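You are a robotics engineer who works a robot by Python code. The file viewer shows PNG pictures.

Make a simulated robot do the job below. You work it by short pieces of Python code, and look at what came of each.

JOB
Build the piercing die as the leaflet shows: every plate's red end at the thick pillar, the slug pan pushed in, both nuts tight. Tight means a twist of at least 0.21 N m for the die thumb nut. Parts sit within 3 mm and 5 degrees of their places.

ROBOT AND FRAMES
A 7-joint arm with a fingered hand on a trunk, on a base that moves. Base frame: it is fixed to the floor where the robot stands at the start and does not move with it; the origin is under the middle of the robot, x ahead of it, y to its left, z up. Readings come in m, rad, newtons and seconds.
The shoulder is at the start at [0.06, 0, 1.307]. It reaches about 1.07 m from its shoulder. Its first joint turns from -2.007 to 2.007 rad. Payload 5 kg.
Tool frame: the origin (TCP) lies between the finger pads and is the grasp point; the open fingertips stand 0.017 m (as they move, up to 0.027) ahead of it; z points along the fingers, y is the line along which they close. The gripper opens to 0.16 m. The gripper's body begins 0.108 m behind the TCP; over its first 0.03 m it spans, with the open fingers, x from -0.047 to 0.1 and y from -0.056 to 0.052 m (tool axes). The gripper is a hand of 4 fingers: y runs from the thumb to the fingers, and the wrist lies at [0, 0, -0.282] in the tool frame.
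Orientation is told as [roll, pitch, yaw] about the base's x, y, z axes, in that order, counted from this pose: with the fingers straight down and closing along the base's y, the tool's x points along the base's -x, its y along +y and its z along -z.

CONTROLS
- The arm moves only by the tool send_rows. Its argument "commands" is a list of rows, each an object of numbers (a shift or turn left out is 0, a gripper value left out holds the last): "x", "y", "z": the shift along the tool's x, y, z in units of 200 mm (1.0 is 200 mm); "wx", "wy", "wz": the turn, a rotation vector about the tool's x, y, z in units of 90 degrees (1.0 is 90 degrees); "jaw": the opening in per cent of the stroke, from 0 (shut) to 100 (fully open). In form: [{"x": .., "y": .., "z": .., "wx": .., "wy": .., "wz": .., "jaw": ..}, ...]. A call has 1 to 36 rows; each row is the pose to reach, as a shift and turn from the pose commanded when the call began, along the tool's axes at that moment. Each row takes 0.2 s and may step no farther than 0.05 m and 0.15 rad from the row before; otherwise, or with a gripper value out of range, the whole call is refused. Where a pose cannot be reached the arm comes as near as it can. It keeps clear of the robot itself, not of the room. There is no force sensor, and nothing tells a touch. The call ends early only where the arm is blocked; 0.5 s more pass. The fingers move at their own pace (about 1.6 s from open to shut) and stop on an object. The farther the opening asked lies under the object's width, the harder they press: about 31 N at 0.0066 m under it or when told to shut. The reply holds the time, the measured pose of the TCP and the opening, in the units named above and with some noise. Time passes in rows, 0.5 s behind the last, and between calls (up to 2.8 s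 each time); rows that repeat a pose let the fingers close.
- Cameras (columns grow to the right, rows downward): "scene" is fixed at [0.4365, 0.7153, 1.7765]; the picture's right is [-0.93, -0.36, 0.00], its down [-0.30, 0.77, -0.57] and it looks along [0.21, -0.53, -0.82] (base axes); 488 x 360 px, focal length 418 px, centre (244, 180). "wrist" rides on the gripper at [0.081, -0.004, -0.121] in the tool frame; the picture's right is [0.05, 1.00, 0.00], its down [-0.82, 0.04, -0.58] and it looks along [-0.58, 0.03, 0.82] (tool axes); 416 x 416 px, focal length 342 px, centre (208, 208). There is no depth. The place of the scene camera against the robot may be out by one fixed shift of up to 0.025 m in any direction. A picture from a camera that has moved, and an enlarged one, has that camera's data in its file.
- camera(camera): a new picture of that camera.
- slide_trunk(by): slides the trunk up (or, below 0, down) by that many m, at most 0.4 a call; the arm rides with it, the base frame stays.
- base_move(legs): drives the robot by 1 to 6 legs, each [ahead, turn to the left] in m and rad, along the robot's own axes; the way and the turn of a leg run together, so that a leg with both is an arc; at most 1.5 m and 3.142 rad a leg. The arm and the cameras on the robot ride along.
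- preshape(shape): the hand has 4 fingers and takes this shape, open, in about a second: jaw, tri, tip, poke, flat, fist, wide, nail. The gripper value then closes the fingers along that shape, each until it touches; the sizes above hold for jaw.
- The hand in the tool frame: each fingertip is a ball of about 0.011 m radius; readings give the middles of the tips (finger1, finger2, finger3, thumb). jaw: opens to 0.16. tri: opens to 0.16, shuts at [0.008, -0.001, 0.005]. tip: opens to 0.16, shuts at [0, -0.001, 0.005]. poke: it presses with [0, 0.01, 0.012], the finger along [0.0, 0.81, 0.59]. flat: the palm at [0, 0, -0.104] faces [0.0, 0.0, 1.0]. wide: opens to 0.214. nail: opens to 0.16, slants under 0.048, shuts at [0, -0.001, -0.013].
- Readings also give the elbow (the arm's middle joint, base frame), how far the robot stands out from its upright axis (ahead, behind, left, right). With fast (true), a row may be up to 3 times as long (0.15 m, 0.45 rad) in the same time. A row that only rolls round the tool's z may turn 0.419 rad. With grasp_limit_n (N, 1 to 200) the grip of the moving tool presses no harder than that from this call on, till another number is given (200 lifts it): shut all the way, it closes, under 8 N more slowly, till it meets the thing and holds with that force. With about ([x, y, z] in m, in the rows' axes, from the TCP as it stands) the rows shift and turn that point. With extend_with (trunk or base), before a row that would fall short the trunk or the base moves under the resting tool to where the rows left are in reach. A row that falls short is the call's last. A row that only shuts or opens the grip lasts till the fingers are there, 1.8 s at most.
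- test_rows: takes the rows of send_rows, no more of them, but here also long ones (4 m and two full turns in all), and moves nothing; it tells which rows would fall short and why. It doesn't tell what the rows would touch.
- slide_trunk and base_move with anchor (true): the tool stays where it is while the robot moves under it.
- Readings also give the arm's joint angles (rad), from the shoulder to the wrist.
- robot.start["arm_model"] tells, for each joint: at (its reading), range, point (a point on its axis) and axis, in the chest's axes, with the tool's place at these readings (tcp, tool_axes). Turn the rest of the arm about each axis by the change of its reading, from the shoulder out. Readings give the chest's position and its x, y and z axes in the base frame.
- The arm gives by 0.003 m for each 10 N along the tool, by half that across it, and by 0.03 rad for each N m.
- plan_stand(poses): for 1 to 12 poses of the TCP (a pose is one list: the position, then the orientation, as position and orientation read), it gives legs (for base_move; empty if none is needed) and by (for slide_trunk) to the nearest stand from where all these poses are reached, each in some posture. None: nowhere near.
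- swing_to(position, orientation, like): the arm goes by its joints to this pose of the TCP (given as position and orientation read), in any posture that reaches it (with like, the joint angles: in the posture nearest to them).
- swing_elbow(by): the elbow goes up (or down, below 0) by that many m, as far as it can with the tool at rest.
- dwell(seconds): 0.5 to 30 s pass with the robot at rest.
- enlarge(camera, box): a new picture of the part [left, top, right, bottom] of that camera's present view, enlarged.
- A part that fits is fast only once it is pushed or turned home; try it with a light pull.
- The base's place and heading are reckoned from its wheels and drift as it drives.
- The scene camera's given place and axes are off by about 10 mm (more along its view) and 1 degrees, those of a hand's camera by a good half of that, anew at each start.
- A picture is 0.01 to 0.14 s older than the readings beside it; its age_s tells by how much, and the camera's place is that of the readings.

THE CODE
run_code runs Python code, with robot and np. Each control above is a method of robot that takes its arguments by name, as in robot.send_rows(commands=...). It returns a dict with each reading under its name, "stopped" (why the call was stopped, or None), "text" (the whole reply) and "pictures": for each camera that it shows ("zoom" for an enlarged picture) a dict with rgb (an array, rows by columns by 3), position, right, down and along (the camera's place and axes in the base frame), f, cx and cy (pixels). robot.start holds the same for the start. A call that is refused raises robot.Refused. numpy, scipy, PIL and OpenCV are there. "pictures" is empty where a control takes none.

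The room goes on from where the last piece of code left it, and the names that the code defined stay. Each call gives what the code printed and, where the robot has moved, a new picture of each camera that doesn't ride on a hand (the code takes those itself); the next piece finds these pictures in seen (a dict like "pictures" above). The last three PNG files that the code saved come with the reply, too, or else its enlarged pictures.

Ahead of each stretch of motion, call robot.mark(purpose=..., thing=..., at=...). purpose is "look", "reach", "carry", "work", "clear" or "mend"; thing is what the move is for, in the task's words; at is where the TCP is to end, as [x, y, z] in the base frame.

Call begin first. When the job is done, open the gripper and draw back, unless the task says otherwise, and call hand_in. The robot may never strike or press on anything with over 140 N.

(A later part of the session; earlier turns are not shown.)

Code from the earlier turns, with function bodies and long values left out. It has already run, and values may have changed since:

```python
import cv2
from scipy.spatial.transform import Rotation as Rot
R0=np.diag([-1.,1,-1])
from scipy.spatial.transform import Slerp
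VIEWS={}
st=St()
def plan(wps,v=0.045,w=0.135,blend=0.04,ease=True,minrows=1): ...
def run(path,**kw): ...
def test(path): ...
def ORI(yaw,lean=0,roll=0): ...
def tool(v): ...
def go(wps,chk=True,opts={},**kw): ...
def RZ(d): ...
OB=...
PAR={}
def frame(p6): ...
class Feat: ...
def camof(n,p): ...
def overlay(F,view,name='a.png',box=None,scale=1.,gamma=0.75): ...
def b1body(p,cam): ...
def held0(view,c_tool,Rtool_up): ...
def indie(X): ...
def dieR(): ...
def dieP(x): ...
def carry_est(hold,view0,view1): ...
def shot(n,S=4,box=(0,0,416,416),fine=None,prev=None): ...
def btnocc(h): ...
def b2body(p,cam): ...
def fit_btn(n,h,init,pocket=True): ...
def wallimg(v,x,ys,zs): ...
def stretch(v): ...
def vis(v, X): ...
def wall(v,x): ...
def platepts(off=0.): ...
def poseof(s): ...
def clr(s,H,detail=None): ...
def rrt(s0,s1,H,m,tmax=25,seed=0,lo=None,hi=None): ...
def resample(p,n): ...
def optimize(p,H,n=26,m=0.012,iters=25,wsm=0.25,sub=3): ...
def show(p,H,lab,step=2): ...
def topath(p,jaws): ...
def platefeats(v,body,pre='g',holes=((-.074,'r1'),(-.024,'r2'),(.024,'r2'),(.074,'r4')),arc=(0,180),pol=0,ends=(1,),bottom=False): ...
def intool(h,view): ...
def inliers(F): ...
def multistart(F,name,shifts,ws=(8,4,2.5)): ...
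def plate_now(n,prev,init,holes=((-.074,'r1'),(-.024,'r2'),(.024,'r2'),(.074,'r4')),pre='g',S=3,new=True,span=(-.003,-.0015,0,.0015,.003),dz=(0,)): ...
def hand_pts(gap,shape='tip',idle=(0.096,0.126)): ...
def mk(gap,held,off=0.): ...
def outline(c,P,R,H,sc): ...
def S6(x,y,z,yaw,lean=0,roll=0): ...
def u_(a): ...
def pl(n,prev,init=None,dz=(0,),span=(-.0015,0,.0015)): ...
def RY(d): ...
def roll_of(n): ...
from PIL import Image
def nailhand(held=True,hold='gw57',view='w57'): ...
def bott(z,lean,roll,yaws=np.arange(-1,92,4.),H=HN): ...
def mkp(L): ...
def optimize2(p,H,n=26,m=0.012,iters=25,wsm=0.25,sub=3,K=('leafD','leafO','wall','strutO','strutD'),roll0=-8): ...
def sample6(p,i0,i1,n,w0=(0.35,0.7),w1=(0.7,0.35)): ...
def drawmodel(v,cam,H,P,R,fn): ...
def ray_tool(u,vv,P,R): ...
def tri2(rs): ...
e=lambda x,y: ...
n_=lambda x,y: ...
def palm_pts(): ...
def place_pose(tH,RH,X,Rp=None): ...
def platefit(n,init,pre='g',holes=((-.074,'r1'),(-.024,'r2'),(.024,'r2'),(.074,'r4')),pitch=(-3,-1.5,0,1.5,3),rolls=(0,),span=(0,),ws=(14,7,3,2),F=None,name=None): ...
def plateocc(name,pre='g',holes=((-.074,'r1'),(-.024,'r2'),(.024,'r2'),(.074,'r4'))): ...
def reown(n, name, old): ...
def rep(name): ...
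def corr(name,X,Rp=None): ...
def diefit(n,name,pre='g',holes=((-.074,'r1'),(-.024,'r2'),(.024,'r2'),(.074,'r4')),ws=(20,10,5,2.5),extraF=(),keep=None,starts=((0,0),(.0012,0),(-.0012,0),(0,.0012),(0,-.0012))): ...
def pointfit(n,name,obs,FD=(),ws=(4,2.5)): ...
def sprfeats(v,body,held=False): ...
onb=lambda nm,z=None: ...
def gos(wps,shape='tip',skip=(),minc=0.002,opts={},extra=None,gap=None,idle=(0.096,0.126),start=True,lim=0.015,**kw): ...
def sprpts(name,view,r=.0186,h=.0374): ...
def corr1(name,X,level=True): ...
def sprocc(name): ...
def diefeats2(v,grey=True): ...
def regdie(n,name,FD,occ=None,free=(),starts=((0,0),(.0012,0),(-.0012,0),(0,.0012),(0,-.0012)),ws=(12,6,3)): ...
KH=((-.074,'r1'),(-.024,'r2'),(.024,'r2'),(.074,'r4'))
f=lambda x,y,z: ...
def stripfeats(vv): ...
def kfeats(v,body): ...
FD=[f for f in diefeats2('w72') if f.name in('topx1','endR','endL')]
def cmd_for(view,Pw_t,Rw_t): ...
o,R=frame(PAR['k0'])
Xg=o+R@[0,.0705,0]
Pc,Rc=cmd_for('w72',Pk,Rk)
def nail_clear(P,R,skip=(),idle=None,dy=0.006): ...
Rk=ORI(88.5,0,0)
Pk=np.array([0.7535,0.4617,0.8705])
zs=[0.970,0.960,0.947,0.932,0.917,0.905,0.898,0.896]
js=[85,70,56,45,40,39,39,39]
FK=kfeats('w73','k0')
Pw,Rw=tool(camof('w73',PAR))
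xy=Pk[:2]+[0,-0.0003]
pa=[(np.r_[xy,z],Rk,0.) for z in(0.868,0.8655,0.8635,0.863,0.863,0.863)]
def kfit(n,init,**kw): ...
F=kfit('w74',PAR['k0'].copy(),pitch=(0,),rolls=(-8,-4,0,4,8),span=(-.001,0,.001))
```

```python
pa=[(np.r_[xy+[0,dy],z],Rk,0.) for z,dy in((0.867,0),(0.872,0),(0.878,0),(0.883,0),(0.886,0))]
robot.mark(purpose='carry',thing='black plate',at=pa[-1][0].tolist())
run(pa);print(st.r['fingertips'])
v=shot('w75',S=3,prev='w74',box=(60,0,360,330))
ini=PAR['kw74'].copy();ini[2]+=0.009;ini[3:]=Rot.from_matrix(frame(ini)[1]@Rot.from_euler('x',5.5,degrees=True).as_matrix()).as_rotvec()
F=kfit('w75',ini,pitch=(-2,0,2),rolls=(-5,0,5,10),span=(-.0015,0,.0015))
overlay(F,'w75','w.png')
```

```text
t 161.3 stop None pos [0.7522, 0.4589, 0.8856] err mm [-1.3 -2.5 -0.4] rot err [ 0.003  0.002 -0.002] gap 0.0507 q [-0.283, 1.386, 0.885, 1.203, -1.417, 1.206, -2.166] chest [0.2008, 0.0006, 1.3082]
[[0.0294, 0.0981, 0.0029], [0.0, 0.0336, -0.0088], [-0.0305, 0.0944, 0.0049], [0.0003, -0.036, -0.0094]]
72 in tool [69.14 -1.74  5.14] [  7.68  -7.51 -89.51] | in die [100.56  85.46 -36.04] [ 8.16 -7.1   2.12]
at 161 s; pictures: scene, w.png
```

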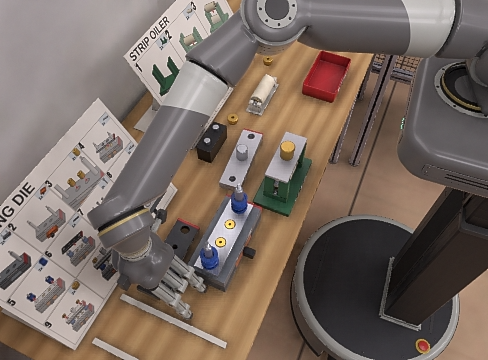

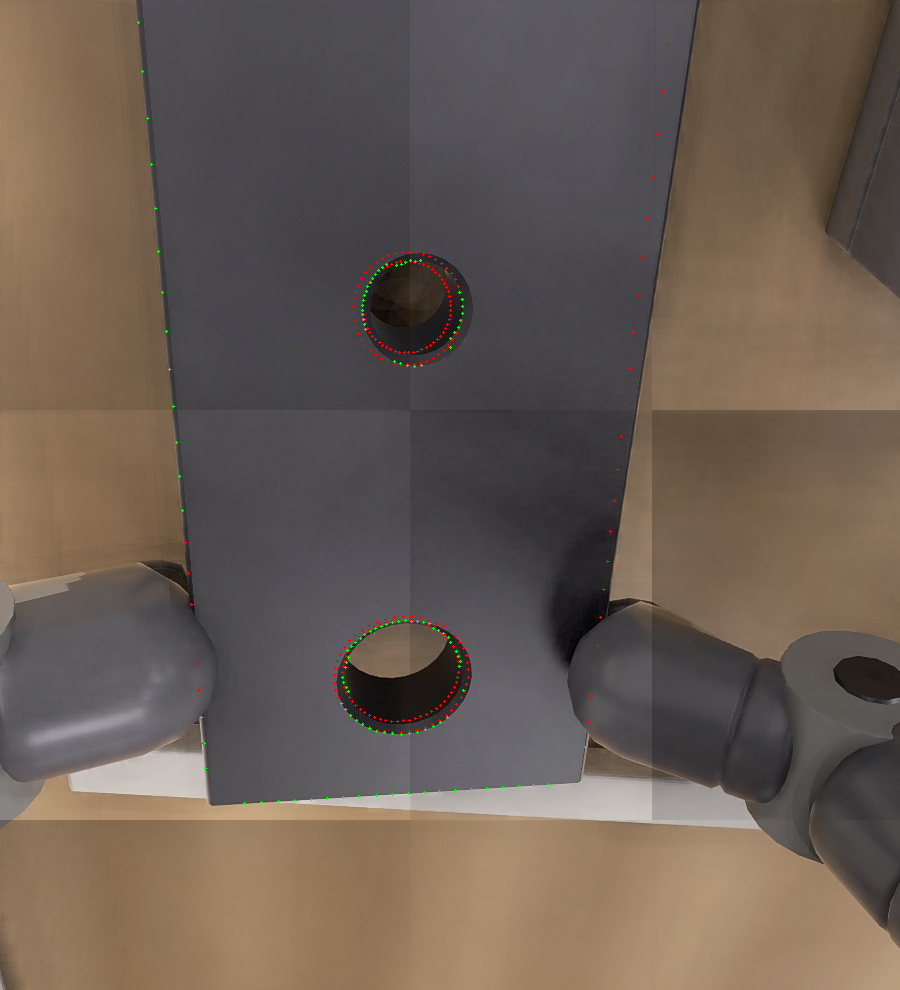

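```python
ini=PAR['kw75'].copy();ini[0]-=0.001;ini[2]+=0.002
F=kfit('w75',ini,pitch=(-3,-1.5,0),rolls=(-2,0),span=(-.0015,0,.0015),ws=(25,12,6,3,2))
o,R=frame(PAR['kw75'])
for c_ in[(-.028,.0945),(.028,.0945),(-.028,-.0945),(.028,-.0945)]: print(c_,(o+R@[*c_,-.0125]).round(4))
overlay(F,'w75','w.png')
```

```text
115 in tool [70.56 -0.46  0.17] [  5.18  -7.99 -89.91] | in die [ 99.36  83.96 -31.07] [ 5.66 -7.57  1.71]
(-0.028, 0.0945) [0.7229 0.4871 0.8791]
(0.028, 0.0945) [0.7784 0.4858 0.8865]
(-0.028, -0.0945) [0.721  0.299  0.8606]
(0.028, -0.0945) [0.7765 0.2977 0.868 ]
at 161 s; pictures: w.png
```

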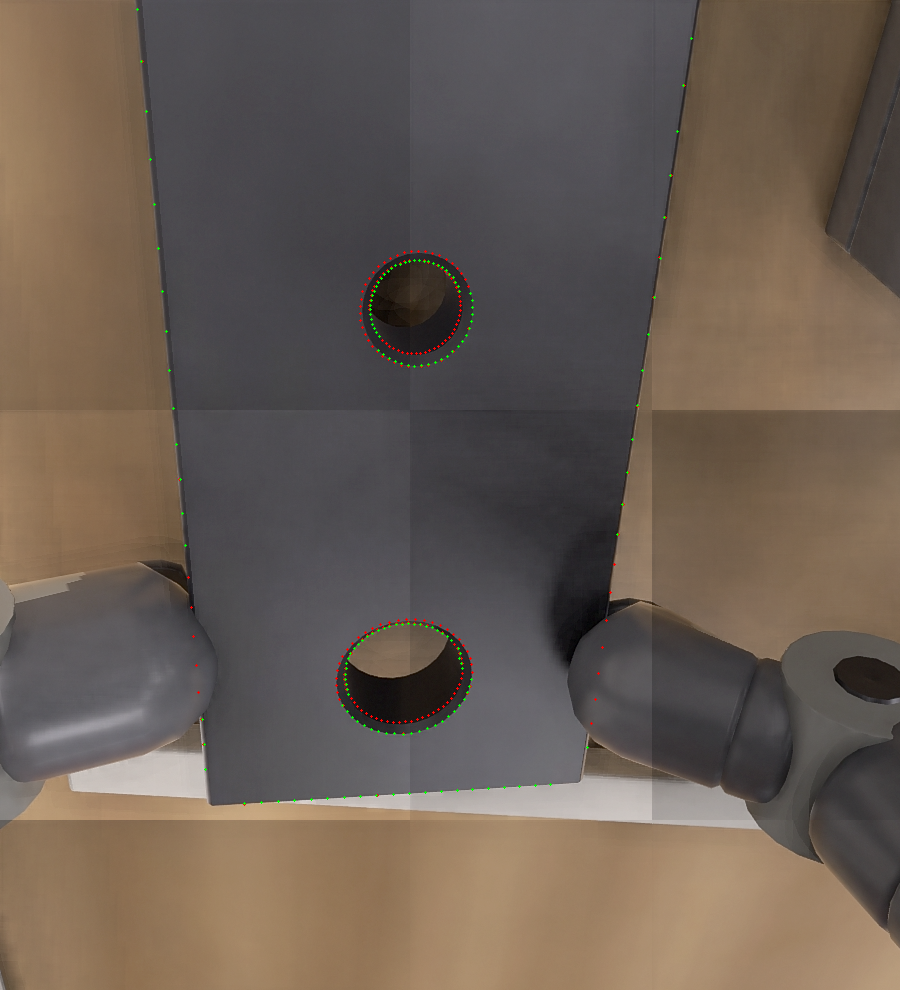

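```python
P0=st.P.copy();Rr=ORI(88.5,0,7.0)
wps=[(P0+[0.0003,0.012,0.002],ORI(88.5,0,3.5),0),(P0+[0.0012,0.045,0.001],Rr,0),(P0+[0.0018,0.0695,-0.003],Rr,0),(np.r_[P0[:2]+[0.0018,0.0705],0.8752],Rr,0)]
pa=plan(wps,v=0.012,w=0.04,blend=0.008)
for p in pa[1::2]: print(p[0].round(4),nail_clear(p[0]-[.003,0,0],p[1],skip=('black','table'),dy=0))
test(pa)
robot.mark(purpose='carry',thing='black plate',at=pa[-1][0].tolist())
run(pa);print(st.r['fingertips'])
v=shot('w76',S=3,prev='w75',box=(30,0,390,330))
ini=PAR['kw75'].copy();ini[:3]+=[0.0018,0.071,-0.006];ini[3:]=Rot.from_matrix(RZ(-1.4)@Rot.from_euler('x',2.8,degrees=True).as_matrix()).as_rotvec()
F=kfit('w76',ini,pitch=(-1,1),rolls=(-2,1),span=(-.0015,0,.0015),ws=(25,12,6,3,2))
overlay(F+stripfeats('w76'),'w76','w.png')
```

```text
[0.7538 0.473  0.8877] {'die': (0.017, 'f1k'), 'strip': (0.0051, 'f3')}
[0.7544 0.4948 0.8874] {'strip': (0.0102, 'f3')}
[0.755  0.5174 0.8852] {'strip': (0.0091, 'th'), 'leafD': (0.018, 'th')}
[0.7553 0.5315 0.878 ] {'strip': (0.0018, 'f1'), 'leafD': (0.0148, 'th')}
every row is in reach
fingertips at the last pose, as now bent (base frame): [[0.656, 0.504, 0.885], [0.722, 0.532, 0.889], [0.661, 0.564, 0.884], [0.792, 0.53, 0.882]]
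t 163.2 stop None pos [0.7559, 0.5288, 0.8775] err mm [ 0.6 -3.1  2.3] rot err [-0.004  0.003  0.001] gap 0.0508 q [-0.529, 1.564, 0.885, 0.646, -1.302, 1.484, -2.531] chest [0.2006, 0.0002, 1.3083]
[[0.0294, 0.0981, 0.0029], [0.0003, 0.0343, -0.0099], [-0.0305, 0.0944, 0.0049], [0.0003, -0.036, -0.0094]]
104 in tool [70.78 -0.59 -1.45] [  3.96  -8.27 -89.78] | in die [ 99.78 151.6  -38.02] [ 3.94 -0.79  1.98]
at 163 s; pictures: scene, w.png
```

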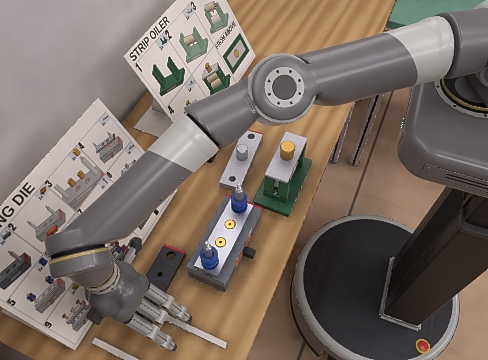

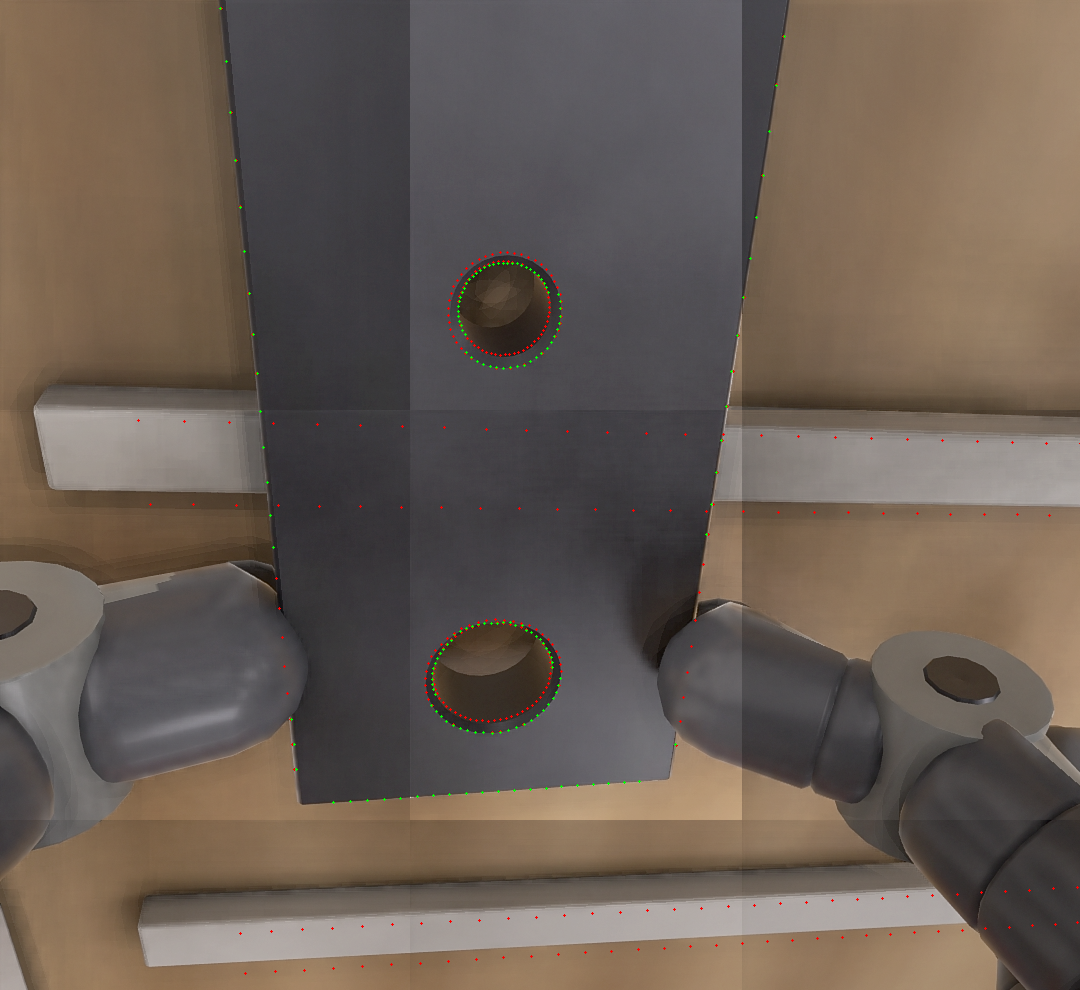

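```python
FS_=stripfeats('w76');regdie('w76','kw76',FS_,{'plate':plateocc('kw76','k',KH)},starts=((0,0),(0,.0015),(0,.003),(0,-.0015)),ws=(20,10,5,3))
o,R=frame(PAR['kw76']);print(o,Rot.from_matrix(R).as_euler('xyz',degrees=True))
for c_ in[(-.028,.044),(.028,.044),(-.028,-.0945),(.028,-.0945)]: print(c_,(o+R@[*c_,-.0125]).round(4))
overlay(F+FS_,'w76','w.png',scale=.7)
```

```text
own_w76 [ 0.05  1.07  1.5   1.08 -3.02  2.65] +- [1.5  0.16 0.57 2.44 1.81 1.14]
[('w76', 's top', 23, 1.6)]
inliers 49
kw76 in die [103.3  152.4  -36.13] [ 3.9  -1.14  1.94]
[0.7556 0.4593 0.8808] [ 3.8957 -1.1458 -1.0907]
(-0.028, 0.044) [0.7286 0.5046 0.8708]
(0.028, 0.044) [0.7846 0.5035 0.8719]
(-0.028, -0.0945) [0.7262 0.3664 0.8614]
(0.028, -0.0945) [0.7821 0.3654 0.8625]
at 163 s; pictures: w.png
```

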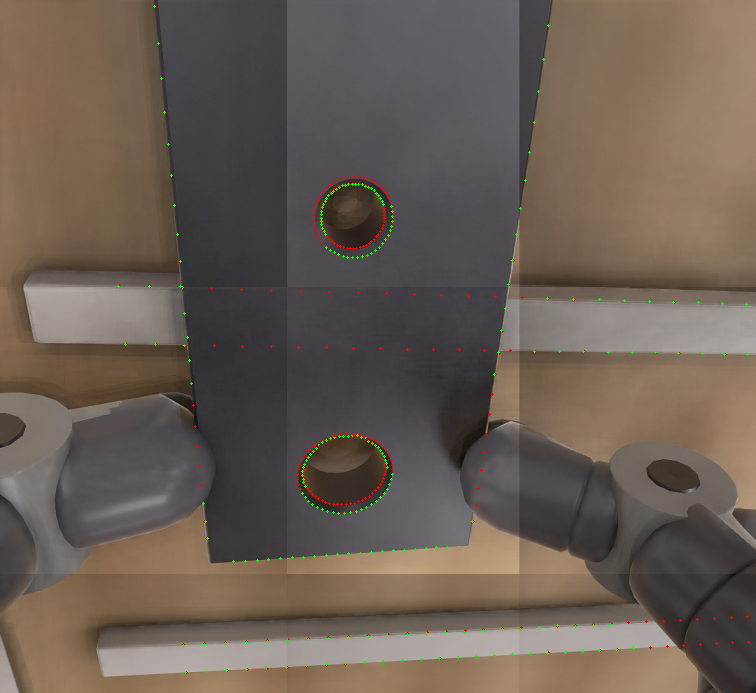

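```python
P0=st.P.copy()
pa=[(P0+[0,0.0008,-0.002],Rr,0.),(P0+[0,0.001,-0.0033],Rr,0.)]
robot.mark(purpose='carry',thing='black plate',at=pa[-1][0].tolist())
run(pa)
P0=st.P.copy();Rk=ORI(88.8,0,0)
pa=[(P0,Rr,36.),(P0+[0,0,0.005],ORI(88.5,0,6),39.),(P0+[0,-0.004,0.012],ORI(88.6,0,4),40.),(P0+[-0.0004,-0.018,0.016],ORI(88.7,0,2),40.),(P0+[-0.001,-0.040,0.017],ORI(88.8,0,.7),40.),(P0+[-0.0015,-0.060,0.017],Rk,40.),(P0+[-0.0017,-0.070,0.016],Rk,39.),(P0+[-0.0018,-0.072,0.015],Rk,39.)]
for p in pa[1:]: print(p[0].round(4),nail_clear(p[0]-[.003,0,0],p[1],skip=('black','table')))
test(pa)
robot.mark(purpose='reach',thing='black plate',at=pa[-1][0].tolist())
run(pa);print(st.r['fingertips'])
v=shot('w77',S=3,prev='w73')
ini=PAR['kw76'].copy();ini[:3]+=[-0.003,0.0005,-0.002];ini[3:]=Rot.from_matrix(RZ(-1.1)@Rot.from_euler('x',2.8,degrees=True).as_matrix()).as_rotvec()
F=kfit('w77',ini,pitch=(0,),rolls=(0,),span=(-.003,-.0015,0,.0015,.003),ws=(25,12,6,3,2))
overlay(F+stripfeats('w77'),'w77','w.png',scale=.8)
```

```text
t 163.9 stop None pos [0.7567, 0.5299, 0.8771] err mm [ 1.4 -3.   5.2] rot err [0.    0.009 0.002] gap 0.0504 q [-0.538, 1.573, 0.885, 0.627, -1.299, 1.491, -2.545] chest [0.2003, -0.0004, 1.3082]
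[0.7553 0.5329 0.8769] {'strip': (-0.0012, 'f1'), 'leafD': (0.0128, 'th')}
[0.7553 0.5289 0.8839] {'strip': (0.0037, 'f1'), 'leafD': (0.0193, 'th')}
[0.7549 0.5149 0.8879] {'strip': (0.0136, 'f1')}
[0.7543 0.4929 0.8889] {'strip': (0.0031, 'f3')}
[0.7538 0.4729 0.8889] {'die': (0.0163, 'f1k'), 'strip': (0.0012, 'f3')}
[0.7536 0.4629 0.8879] {'die': (0.0063, 'f1k'), 'strip': (0.0055, 'f3'), 'sprA': (0.0152, 'f1k'), 'grey': (0.0125, 'f1k')}
[0.7535 0.4609 0.8869] {'die': (0.0043, 'f1k'), 'strip': (0.0064, 'f3'), 'sprA': (0.0135, 'f1k'), 'grey': (0.0105, 'f1k')}
every row is in reach
fingertips at the last pose, as now bent (base frame): [[0.654, 0.432, 0.885], [0.719, 0.461, 0.898], [0.659, 0.492, 0.884], [0.789, 0.459, 0.897]]
t 166.6 stop None pos [0.7534, 0.4603, 0.8884] err mm [-0.1 -0.6  1.5] rot err [ 0.001 -0.002  0.001] gap 0.0625 q [-0.29, 1.381, 0.876, 1.199, -1.412, 1.208, -2.175] chest [0.1997, -0.0004, 1.3086]
[[0.0293, 0.124, -0.0148], [-0.0003, 0.0423, -0.0011], [-0.0307, 0.1175, -0.0078], [0.0, -0.0427, -0.0029]]
162 in tool [ 0.83 -1.52  7.93] [  3.57   0.06 -90.07] | in die [ 98.53 153.46 -36.01] [3.74 0.18 2.06]
at 167 s; pictures: scene, w.png
```

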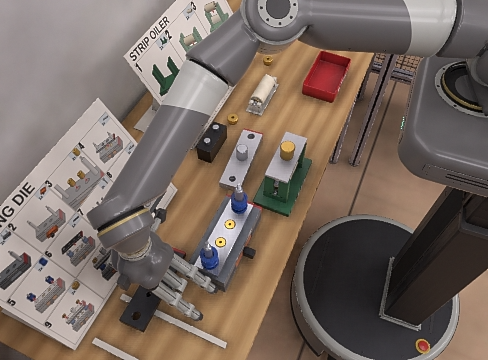

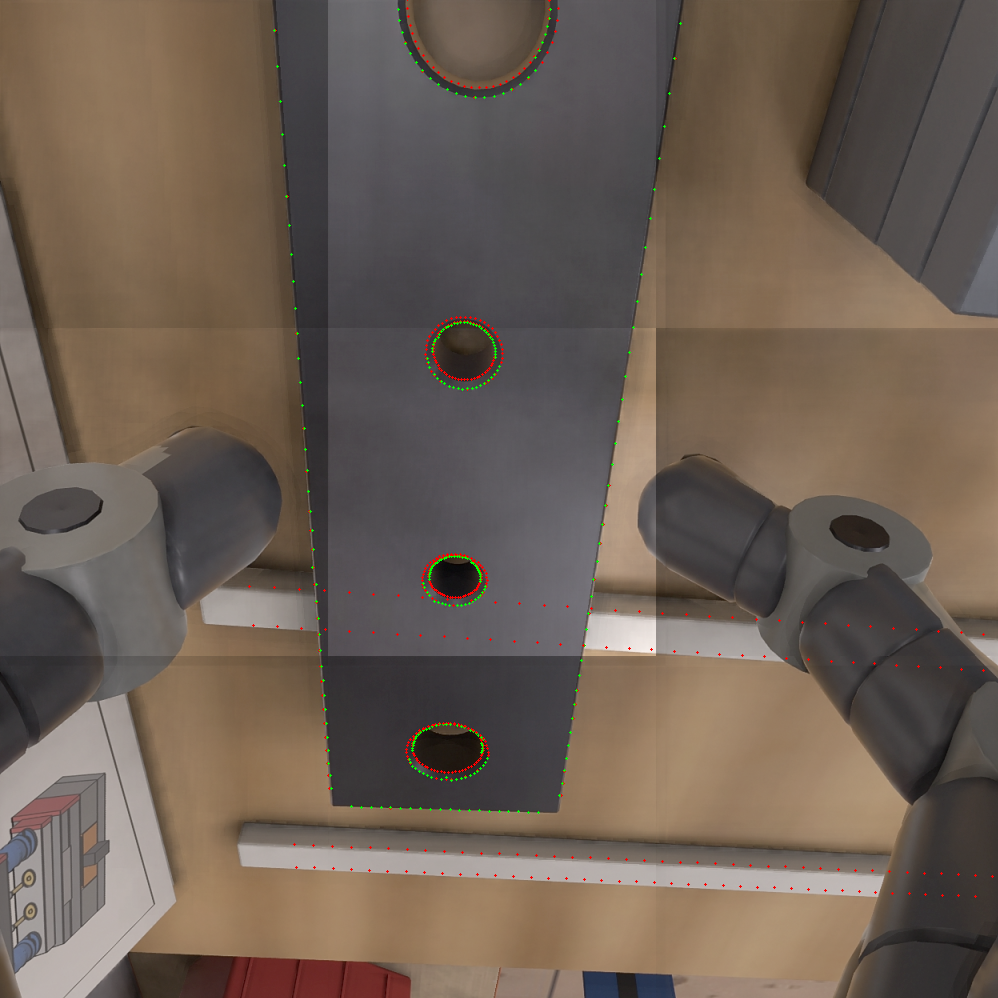

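```python
xy=st.P[:2]+[0.0002,0.0]
pa=[(np.r_[xy,z],Rk,38.) for z in(0.881,0.875,0.872)]
robot.mark(purpose='reach',thing='black plate',at=[*xy,0.867])
run(pa)
pa=[(np.r_[xy,z],Rk,0.) for z in(0.8705,0.8685,0.867,0.8665,0.8665,0.8665)]
run(pa,grasp_limit_n=200);print(st.r['fingertips'])
v=shot('w78',S=3,prev='w77',box=(60,0,360,380))
F=kfit('w78',PAR['kw77'].copy(),pitch=(0,),rolls=(-4,0,4),span=(-.001,0,.001),ws=(20,10,5,2.5))
overlay(F,'w78','w.png',scale=.9)
```

```text
t 167.6 stop None pos [0.7547, 0.4599, 0.8712] err mm [ 1.  -1.  -0.8] rot err [-0.001 -0.002  0.001] gap 0.0609 q [-0.302, 1.408, 0.864, 1.175, -1.414, 1.19, -2.173] chest [0.1998, -0.0004, 1.3086]
t 169.3 stop None pos [0.7526, 0.4592, 0.8694] err mm [-1.1 -1.7  2.9] rot err [-0.001  0.003  0.002] gap 0.0523 q [-0.302, 1.415, 0.862, 1.169, -1.41, 1.189, -2.178] chest [0.1995, -0.0007, 1.3086]
[[0.0297, 0.1054, -0.0001], [-0.0003, 0.0348, -0.0093], [-0.0299, 0.1064, -0.0003], [-0.0006, -0.0389, -0.0096]]
143 in tool [  1.19  -1.47 -11.47] [  3.57  -0.08 -90.01] | in die [100.08 152.69 -36.83] [3.72 0.22 2.14]
at 169 s; pictures: scene, w.png
```

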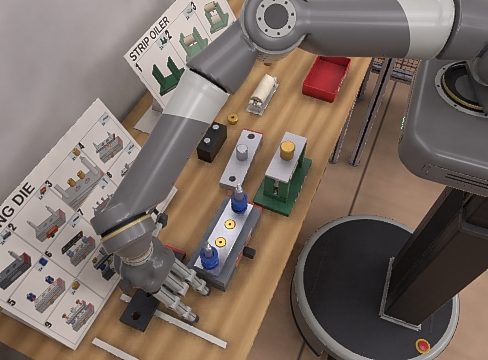

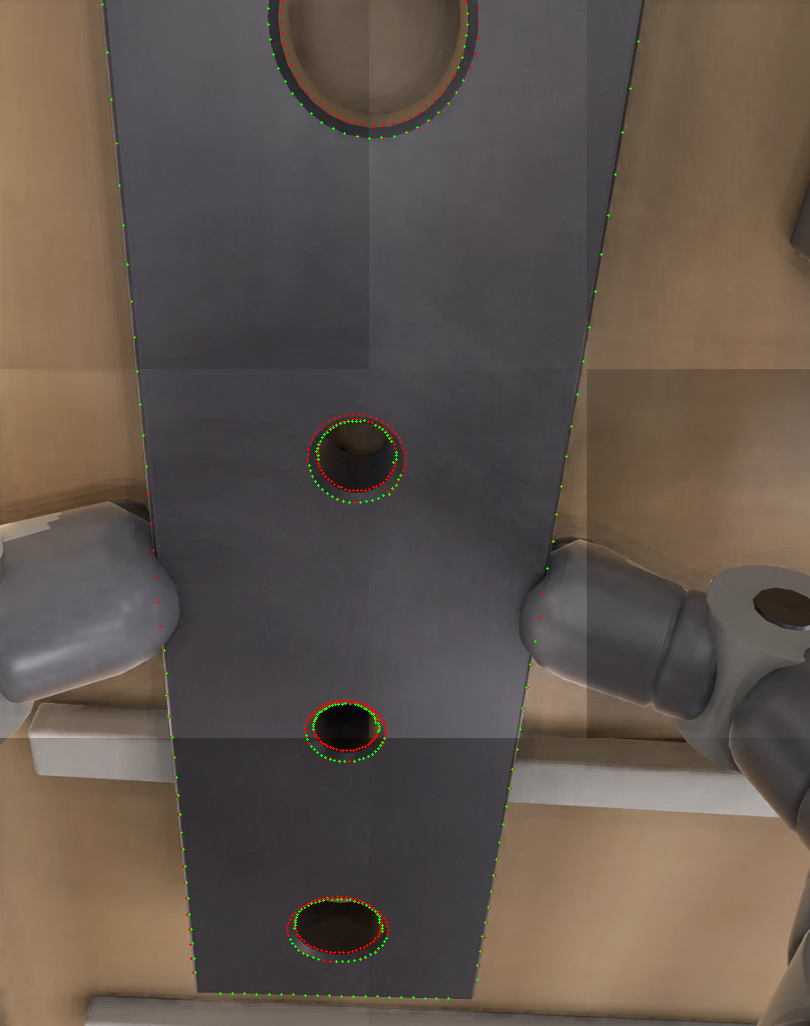

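```python
pa=[(np.r_[xy,z],Rk,0.) for z in(0.870,0.875,0.882,0.889,0.894,0.896)]
robot.mark(purpose='carry',thing='black plate',at=pa[-1][0].tolist())
run(pa);print(st.r['fingertips'])
v=shot('w79',S=3,prev='w78',box=(60,0,360,380))
F=kfit('w79',carry_est('kw78','w78','w79')-[0,0,.001,0,0,0],pitch=(-2,0,2),rolls=(-6,0,6),span=(0,),ws=(25,12,6,3,2))
overlay(F,'w79','w.png',scale=.9)
```

```text
t 171.0 stop None pos [0.7532, 0.4607, 0.8981] err mm [-0.5 -0.2  2.1] rot err [-0.003 -0.002  0.001] gap 0.0523 q [-0.293, 1.36, 0.869, 1.204, -1.391, 1.213, -2.182] chest [0.2, 0.0001, 1.3085]
[[0.0295, 0.094, 0.0046], [0.0007, 0.034, -0.0089], [-0.03, 0.1037, 0.0007], [-0.0001, -0.0381, -0.0082]]
165 in tool [  1.09  -2.01 -10.53] [  3.19   1.01 -90.01] | in die [100.27 154.51  -8.12] [3.24 1.08 2.07]
at 171 s; pictures: scene, w.png
```

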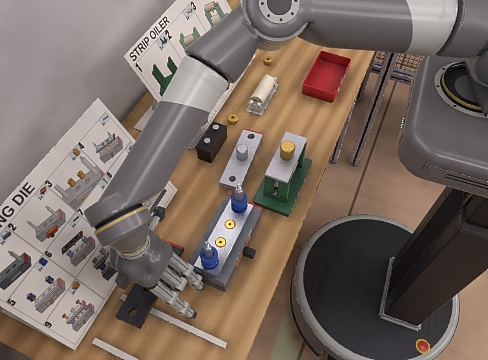

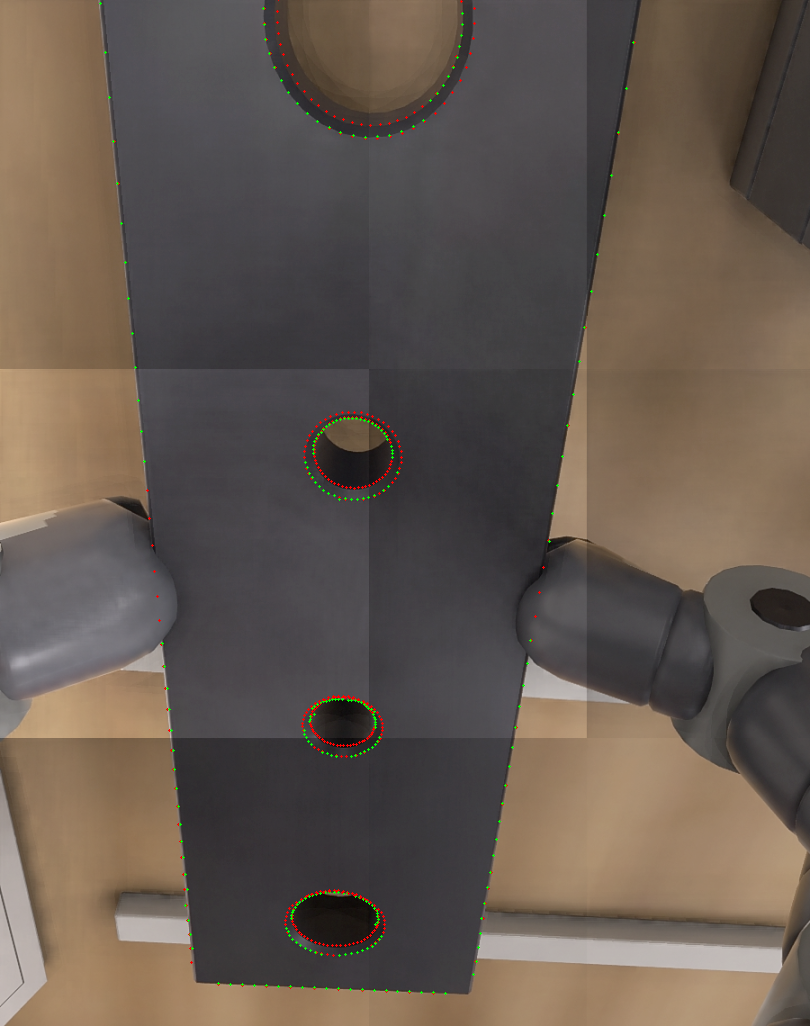

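```python
def heldplate(name,view,th=.0125):
    t_,R_=intool(name,view);pp=np.array([[x,y,-th/2] for y in np.linspace(-.0885,.0885,20) for x in(-.022,0,.022)])
    return np.c_[t_+pp@R_.T,np.full(len(pp),th/2)]
def pathclear(pa,H,L,skip=(),lim=.02):
    best={};pp=[(st.P,st.R,0)]+list(pa)
    for i,(a,b) in enumerate(zip(pp[:-1],pp[1:])):
        sl=Slerp([0,1],Rot.from_matrix([a[1],b[1]]))
        for s in(.33,.66,1):
            Wp=a[0]+s*(b[0]-a[0])-[.0025,0,0]+H[:,:3]@sl(s).as_matrix().T
            for n,f in OB.items():
                if n in skip: continue
                d=f(Wp)-H[:,3];j=d.argmin()
                if d[j]<best.get(n,(lim,))[0]: best[n]=(round(float(d[j]),4),L[j],round(i+s,1))
    return best
Pt,Rt=corr('kw79',[0,0,.1028+.0125+.012]);Pt=Pt+[0.0008,0.0008,0.001];print(Pt,Rot.from_matrix(Rt@R0.T).as_euler('xyz',degrees=True))
P0=st.P.copy();sl=Slerp([0,1],Rot.from_matrix([st.R,Rt]))
wps=[(P0+[0.001,0.002,0.06],sl(.2).as_matrix(),0),(np.array([0.748,0.452,1.05]),sl(.7).as_matrix(),0),(Pt+[0.03,0.04,0.018],Rt,0),(Pt,Rt,0)]
pa=plan(wps,v=0.028,blend=0.045)
H,L=nailhand(False);hp=heldplate('kw79','w79');H=np.r_[H,hp];L=L+['held']*len(hp)
b=pathclear(pa,H,L,skip=('black','table'));print(b,len(pa));test(pa)
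assert min(x[0] for x in b.values())>0.003
robot.mark(purpose='carry',thing='black plate',at=Pt.tolist())
run(pa);print(st.r['fingertips'])
v=shot('w80',S=4,prev='w60',box=(80,0,340,390))
F=kfit('w80',carry_est('kw79','w79','w80'),pitch=(-2,-1,0,1,2),rolls=(-2,0,2),span=(0,),ws=(20,10,5,2.5))
overlay(F+diefeats2('w80'),'w80','w.png',scale=.85)
```

```text
[0.6463 0.3119 1.0325] [-1.0888  3.2333 86.729 ]
{'die': (0.005, 'f1k', 0.3), 'strip': (0.0164, 'f3', 0.3), 'sprA': (0.0164, 'f1k', 0.7), 'grey': (0.0114, 'f1k', 0.3), 'stud2': (0.011, 'held', 14), 'stud1': (0.0112, 'held', 14)} 14
every row is in reach
fingertips at the last pose, as now bent (base frame): [[0.549, 0.286, 1.028], [0.612, 0.313, 1.042], [0.544, 0.347, 1.029], [0.684, 0.309, 1.042]]
t 174.9 stop None pos [0.6437, 0.3116, 1.0344] err mm [-2.6 -0.3  1.9] rot err [-0.003 -0.001 -0.004] gap 0.0522 q [0.096, 0.899, 1.049, 1.955, -1.349, 1.162, -1.902] chest [0.2001, 0.001, 1.307]
[[0.0295, 0.094, 0.0046], [0.0007, 0.034, -0.0089], [-0.0305, 0.1051, 0.0012], [-0.0001, -0.0381, -0.0082]]
156 in tool [  1.07  -1.84 -10.39] [  2.82   0.88 -89.97] | in die [ -1.25  -0.29 127.56] [-0.44 -0.5  -0.26]
code43:16: RuntimeWarning: invalid value encountered in sqrt
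  xy=np.array(c[:2])+r*(q*e+side*np.sqrt(1-q*q)*np.array([-e[1],e[0]]));X=np.c_[np.tile(xy,(len(t),1)),z0+t*(z1-z0)]
code43:70: RuntimeWarning: invalid value encountered in cast
  for p in proj(c,f.pts(PAR,c,(np.arange(f.n)+.5)/f.n)): cv2.circle(im,tuple(((p-[l,t])*scale-.5).clip(-1e4,1e4).round().astype(int).tolist()),1,(255,0,0),-1)
Traceback (most recent call last):
  File "code155", line 26, in <module>
    overlay(F+diefeats2('w80'),'w80','w.png',scale=.85)
    ~~~~~~~^^^^^^^^^^^^^^^^^^^^^^^^^^^^^^^^^^^^^^^^^^^^
  File "code43", line 70, in overlay
    for p in proj(c,f.pts(PAR,c,(np.arange(f.n)+.5)/f.n)): cv2.circle(im,tuple(((p-[l,t])*scale-.5).clip(-1e4,1e4).round().astype(int).tolist()),1,(255,0,0),-1)
                                                           ~~~~~~~~~~^^^^^^^^^^^^^^^^^^^^^^^^^^^^^^^^^^^^^^^^^^^^^^^^^^^^^^^^^^^^^^^^^^^^^^^^^^^^^^^^^^^^^^^^^^^
cv2.error: OpenCV(4.12.0) :-1: error: (-5:Bad argument) in function 'circle'
> Overload resolution failed:
>  - Can't parse 'center'. Sequence item with index 0 has a wrong type
>  - Can't parse 'center'. Sequence item with index 0 has a wrong type
at 175 s; pictures: scene, 1638_zoom.png, 1639_zoom.png, 1640_zoom.png
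```

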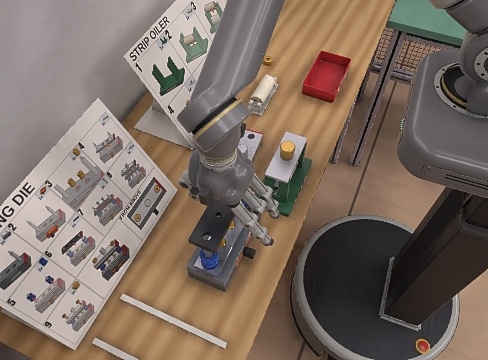

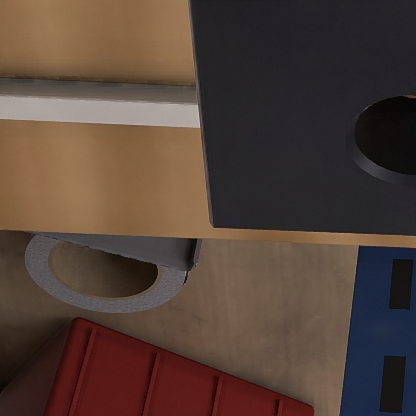

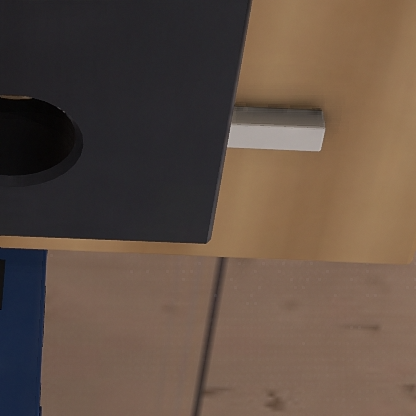

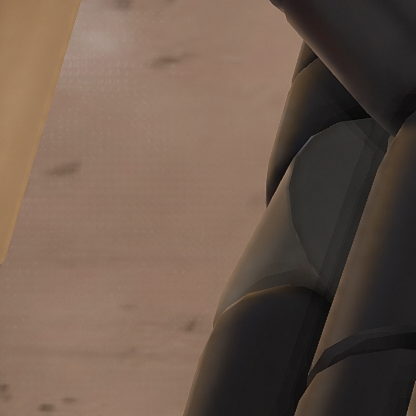

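```python
FD=[f for f in diefeats2('w80') if f.name in('stud1','stud2','topx-1','topx1')]
overlay(F+FD,'w80','w.png',scale=.85,gamma=.6)
```

```text
at 175 s; pictures: w.png
```

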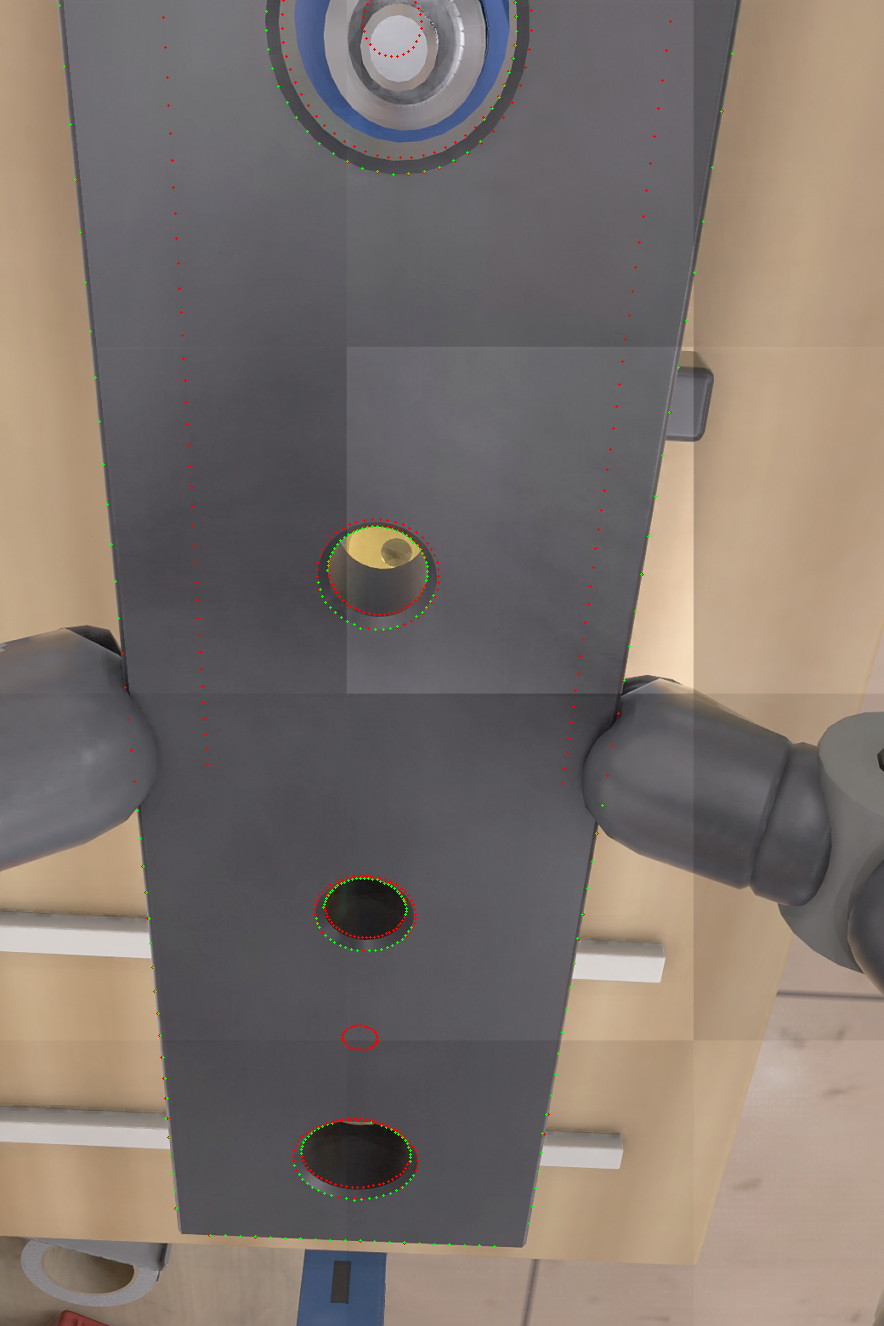

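```python
pointfit('w80','kw80',[([0,-.074,.1028],np.array([394,48.5])/.85,1.),([0,.024,.0125],np.array([396.5,552])/.85,2.)])
P1,R1=corr('kw80',[0,0,0.1028+0.0125+0.003]);P2,R2=corr('kw80',[0,0,0.085+0.0125+0.003])
print(P1,P2,Rot.from_matrix(R2@R0.T).as_euler('xyz',degrees=True))
robot.mark(purpose='carry',thing='black plate',at=P2.tolist())
go([(P1,R1,0),(P2,R2,0)],v=0.008,blend=0.003)
v=shot('w81',S=4,prev='w80',box=(80,0,340,390))
F=kfit('w81',carry_est('kw80','w80','w81'),pitch=(-1,0,1),rolls=(0,),span=(-.0007,0,.0007),ws=(12,6,3,2))
FD=[f for f in diefeats2('w81') if f.name in('stud1','stud2')]
overlay(F+FD,'w81','w.png',scale=.85,gamma=.6)
```

```text
[ 0.2 -0.3 -1.   0.7]
kw80 in die [ -1.01  -2.54 128.14] [-0.44 -0.52 -0.28]
[0.6474 0.3146 1.0226] [0.6474 0.3146 1.0048] [-0.5711  2.7895 87.0383]
t 176.4 stop None pos [0.6465, 0.3143, 1.006] err mm [-0.9 -0.3  1.2] rot err [ 0.003 -0.    -0.   ] gap 0.0527 q [0.075, 0.949, 1.007, 1.944, -1.377, 1.114, -1.88] chest [0.2003, 0.0012, 1.307]
167 in tool [  1.1   -1.28 -10.39] [  2.86   0.01 -89.95] | in die [  1.    -1.11 100.25] [ 0.36 -0.72  0.26]
at 176 s; pictures: scene, w.png
```

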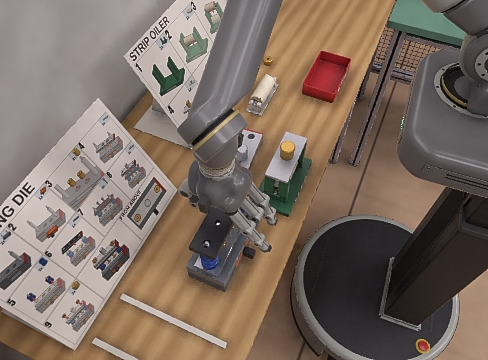

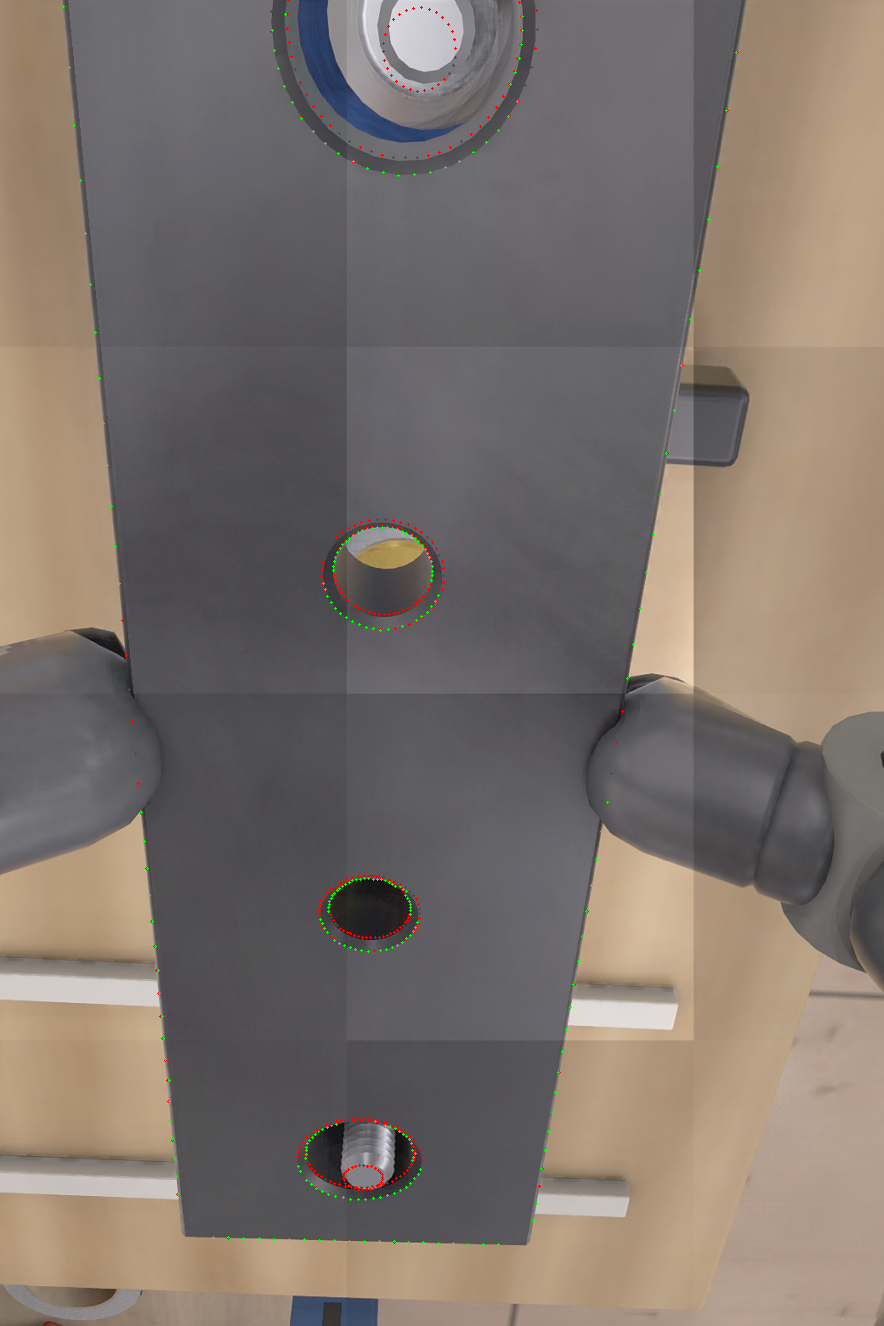

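```python
im=VIEWS['w81']['rgb']
a=cv2.resize(im[0:140,410:580],None,fx=5,fy=5,interpolation=cv2.INTER_CUBIC);b=cv2.resize(im[1290:1430,345:515],None,fx=5,fy=5,interpolation=cv2.INTER_CUBIC)
Image.fromarray((255*(np.concatenate([a,b],1)/255.)**.7).astype(np.uint8)).save('a.png')
```

```text
at 176 s; pictures: a.png
```

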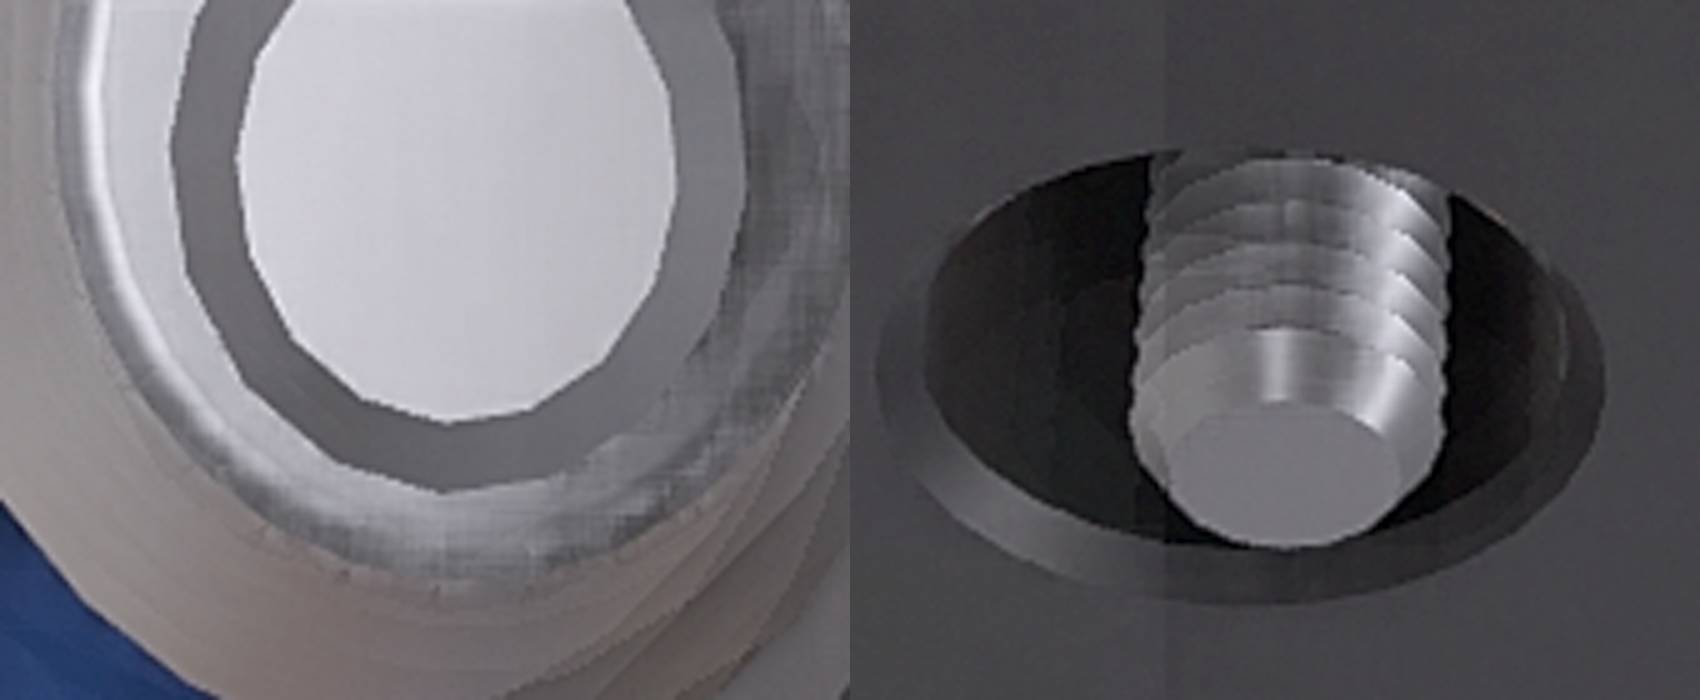

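```python
pointfit('w81','kw81',[([0,-.074,.1028],np.array([410+457/5,168/5]),.7),([0,.074,.1028],np.array([345+(1285-850)/5,1290+475/5]),1.)])
ztop=0.012+0.0374+0.0125
zs=[0.0985,0.095,0.091,0.086,0.080,0.073,0.067,0.0635,ztop-0.0005]
pa=[(*corr('kw81',[0,0,z]),0.) for z in zs];test(pa)
robot.mark(purpose='carry',thing='black plate',at=pa[-1][0].tolist())
run(pa);print(st.r['fingertips'])
v=shot('w82',S=4,prev='w81',box=(40,0,380,416))
F=kfit('w82',carry_est('kw81','w81','w82'),pitch=(-1,0,1),rolls=(0,),span=(-.0007,0,.0007),ws=(12,6,3,2))
FD=[f for f in diefeats2('w82') if f.name in('stud1','stud2','topx-1','topx1')]
overlay(F+FD,'w82','w.png',scale=.7,gamma=.6)
r=robot.enlarge(camera='scene',box=[170,190,280,300])
Image.fromarray(r['pictures']['zoom']['rgb']).resize((976,720),Image.LANCZOS).save('s.png')
```

```text
[ 0.1  0.1 -0.5 -0.2]
kw81 in die [ 1.5   0.43 99.32] [ 0.36 -0.73  0.23]
every row is in reach
fingertips at the last pose, as now bent (base frame): [[0.549, 0.288, 0.964], [0.61, 0.316, 0.976], [0.542, 0.349, 0.965], [0.682, 0.312, 0.975]]
t 178.5 stop None pos [0.6448, 0.3128, 0.9689] err mm [-0.9 -1.3  2. ] rot err [0.003 0.002 0.001] gap 0.0525 q [0.037, 1.011, 0.946, 1.925, -1.408, 1.073, -1.847] chest [0.2001, 0.0008, 1.307]
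[[0.0295, 0.094, 0.0046], [-0.0009, 0.0343, -0.0072], [-0.0298, 0.1044, 0.0004], [0.0009, -0.0377, -0.0088]]
127 in tool [  0.78  -1.04 -10.72] [  3.17  -0.62 -90.1 ] | in die [ 0.11  0.41 64.24] [ 0.28 -0.59  0.04]
at 179 s; pictures: scene, w.png, s.png
```

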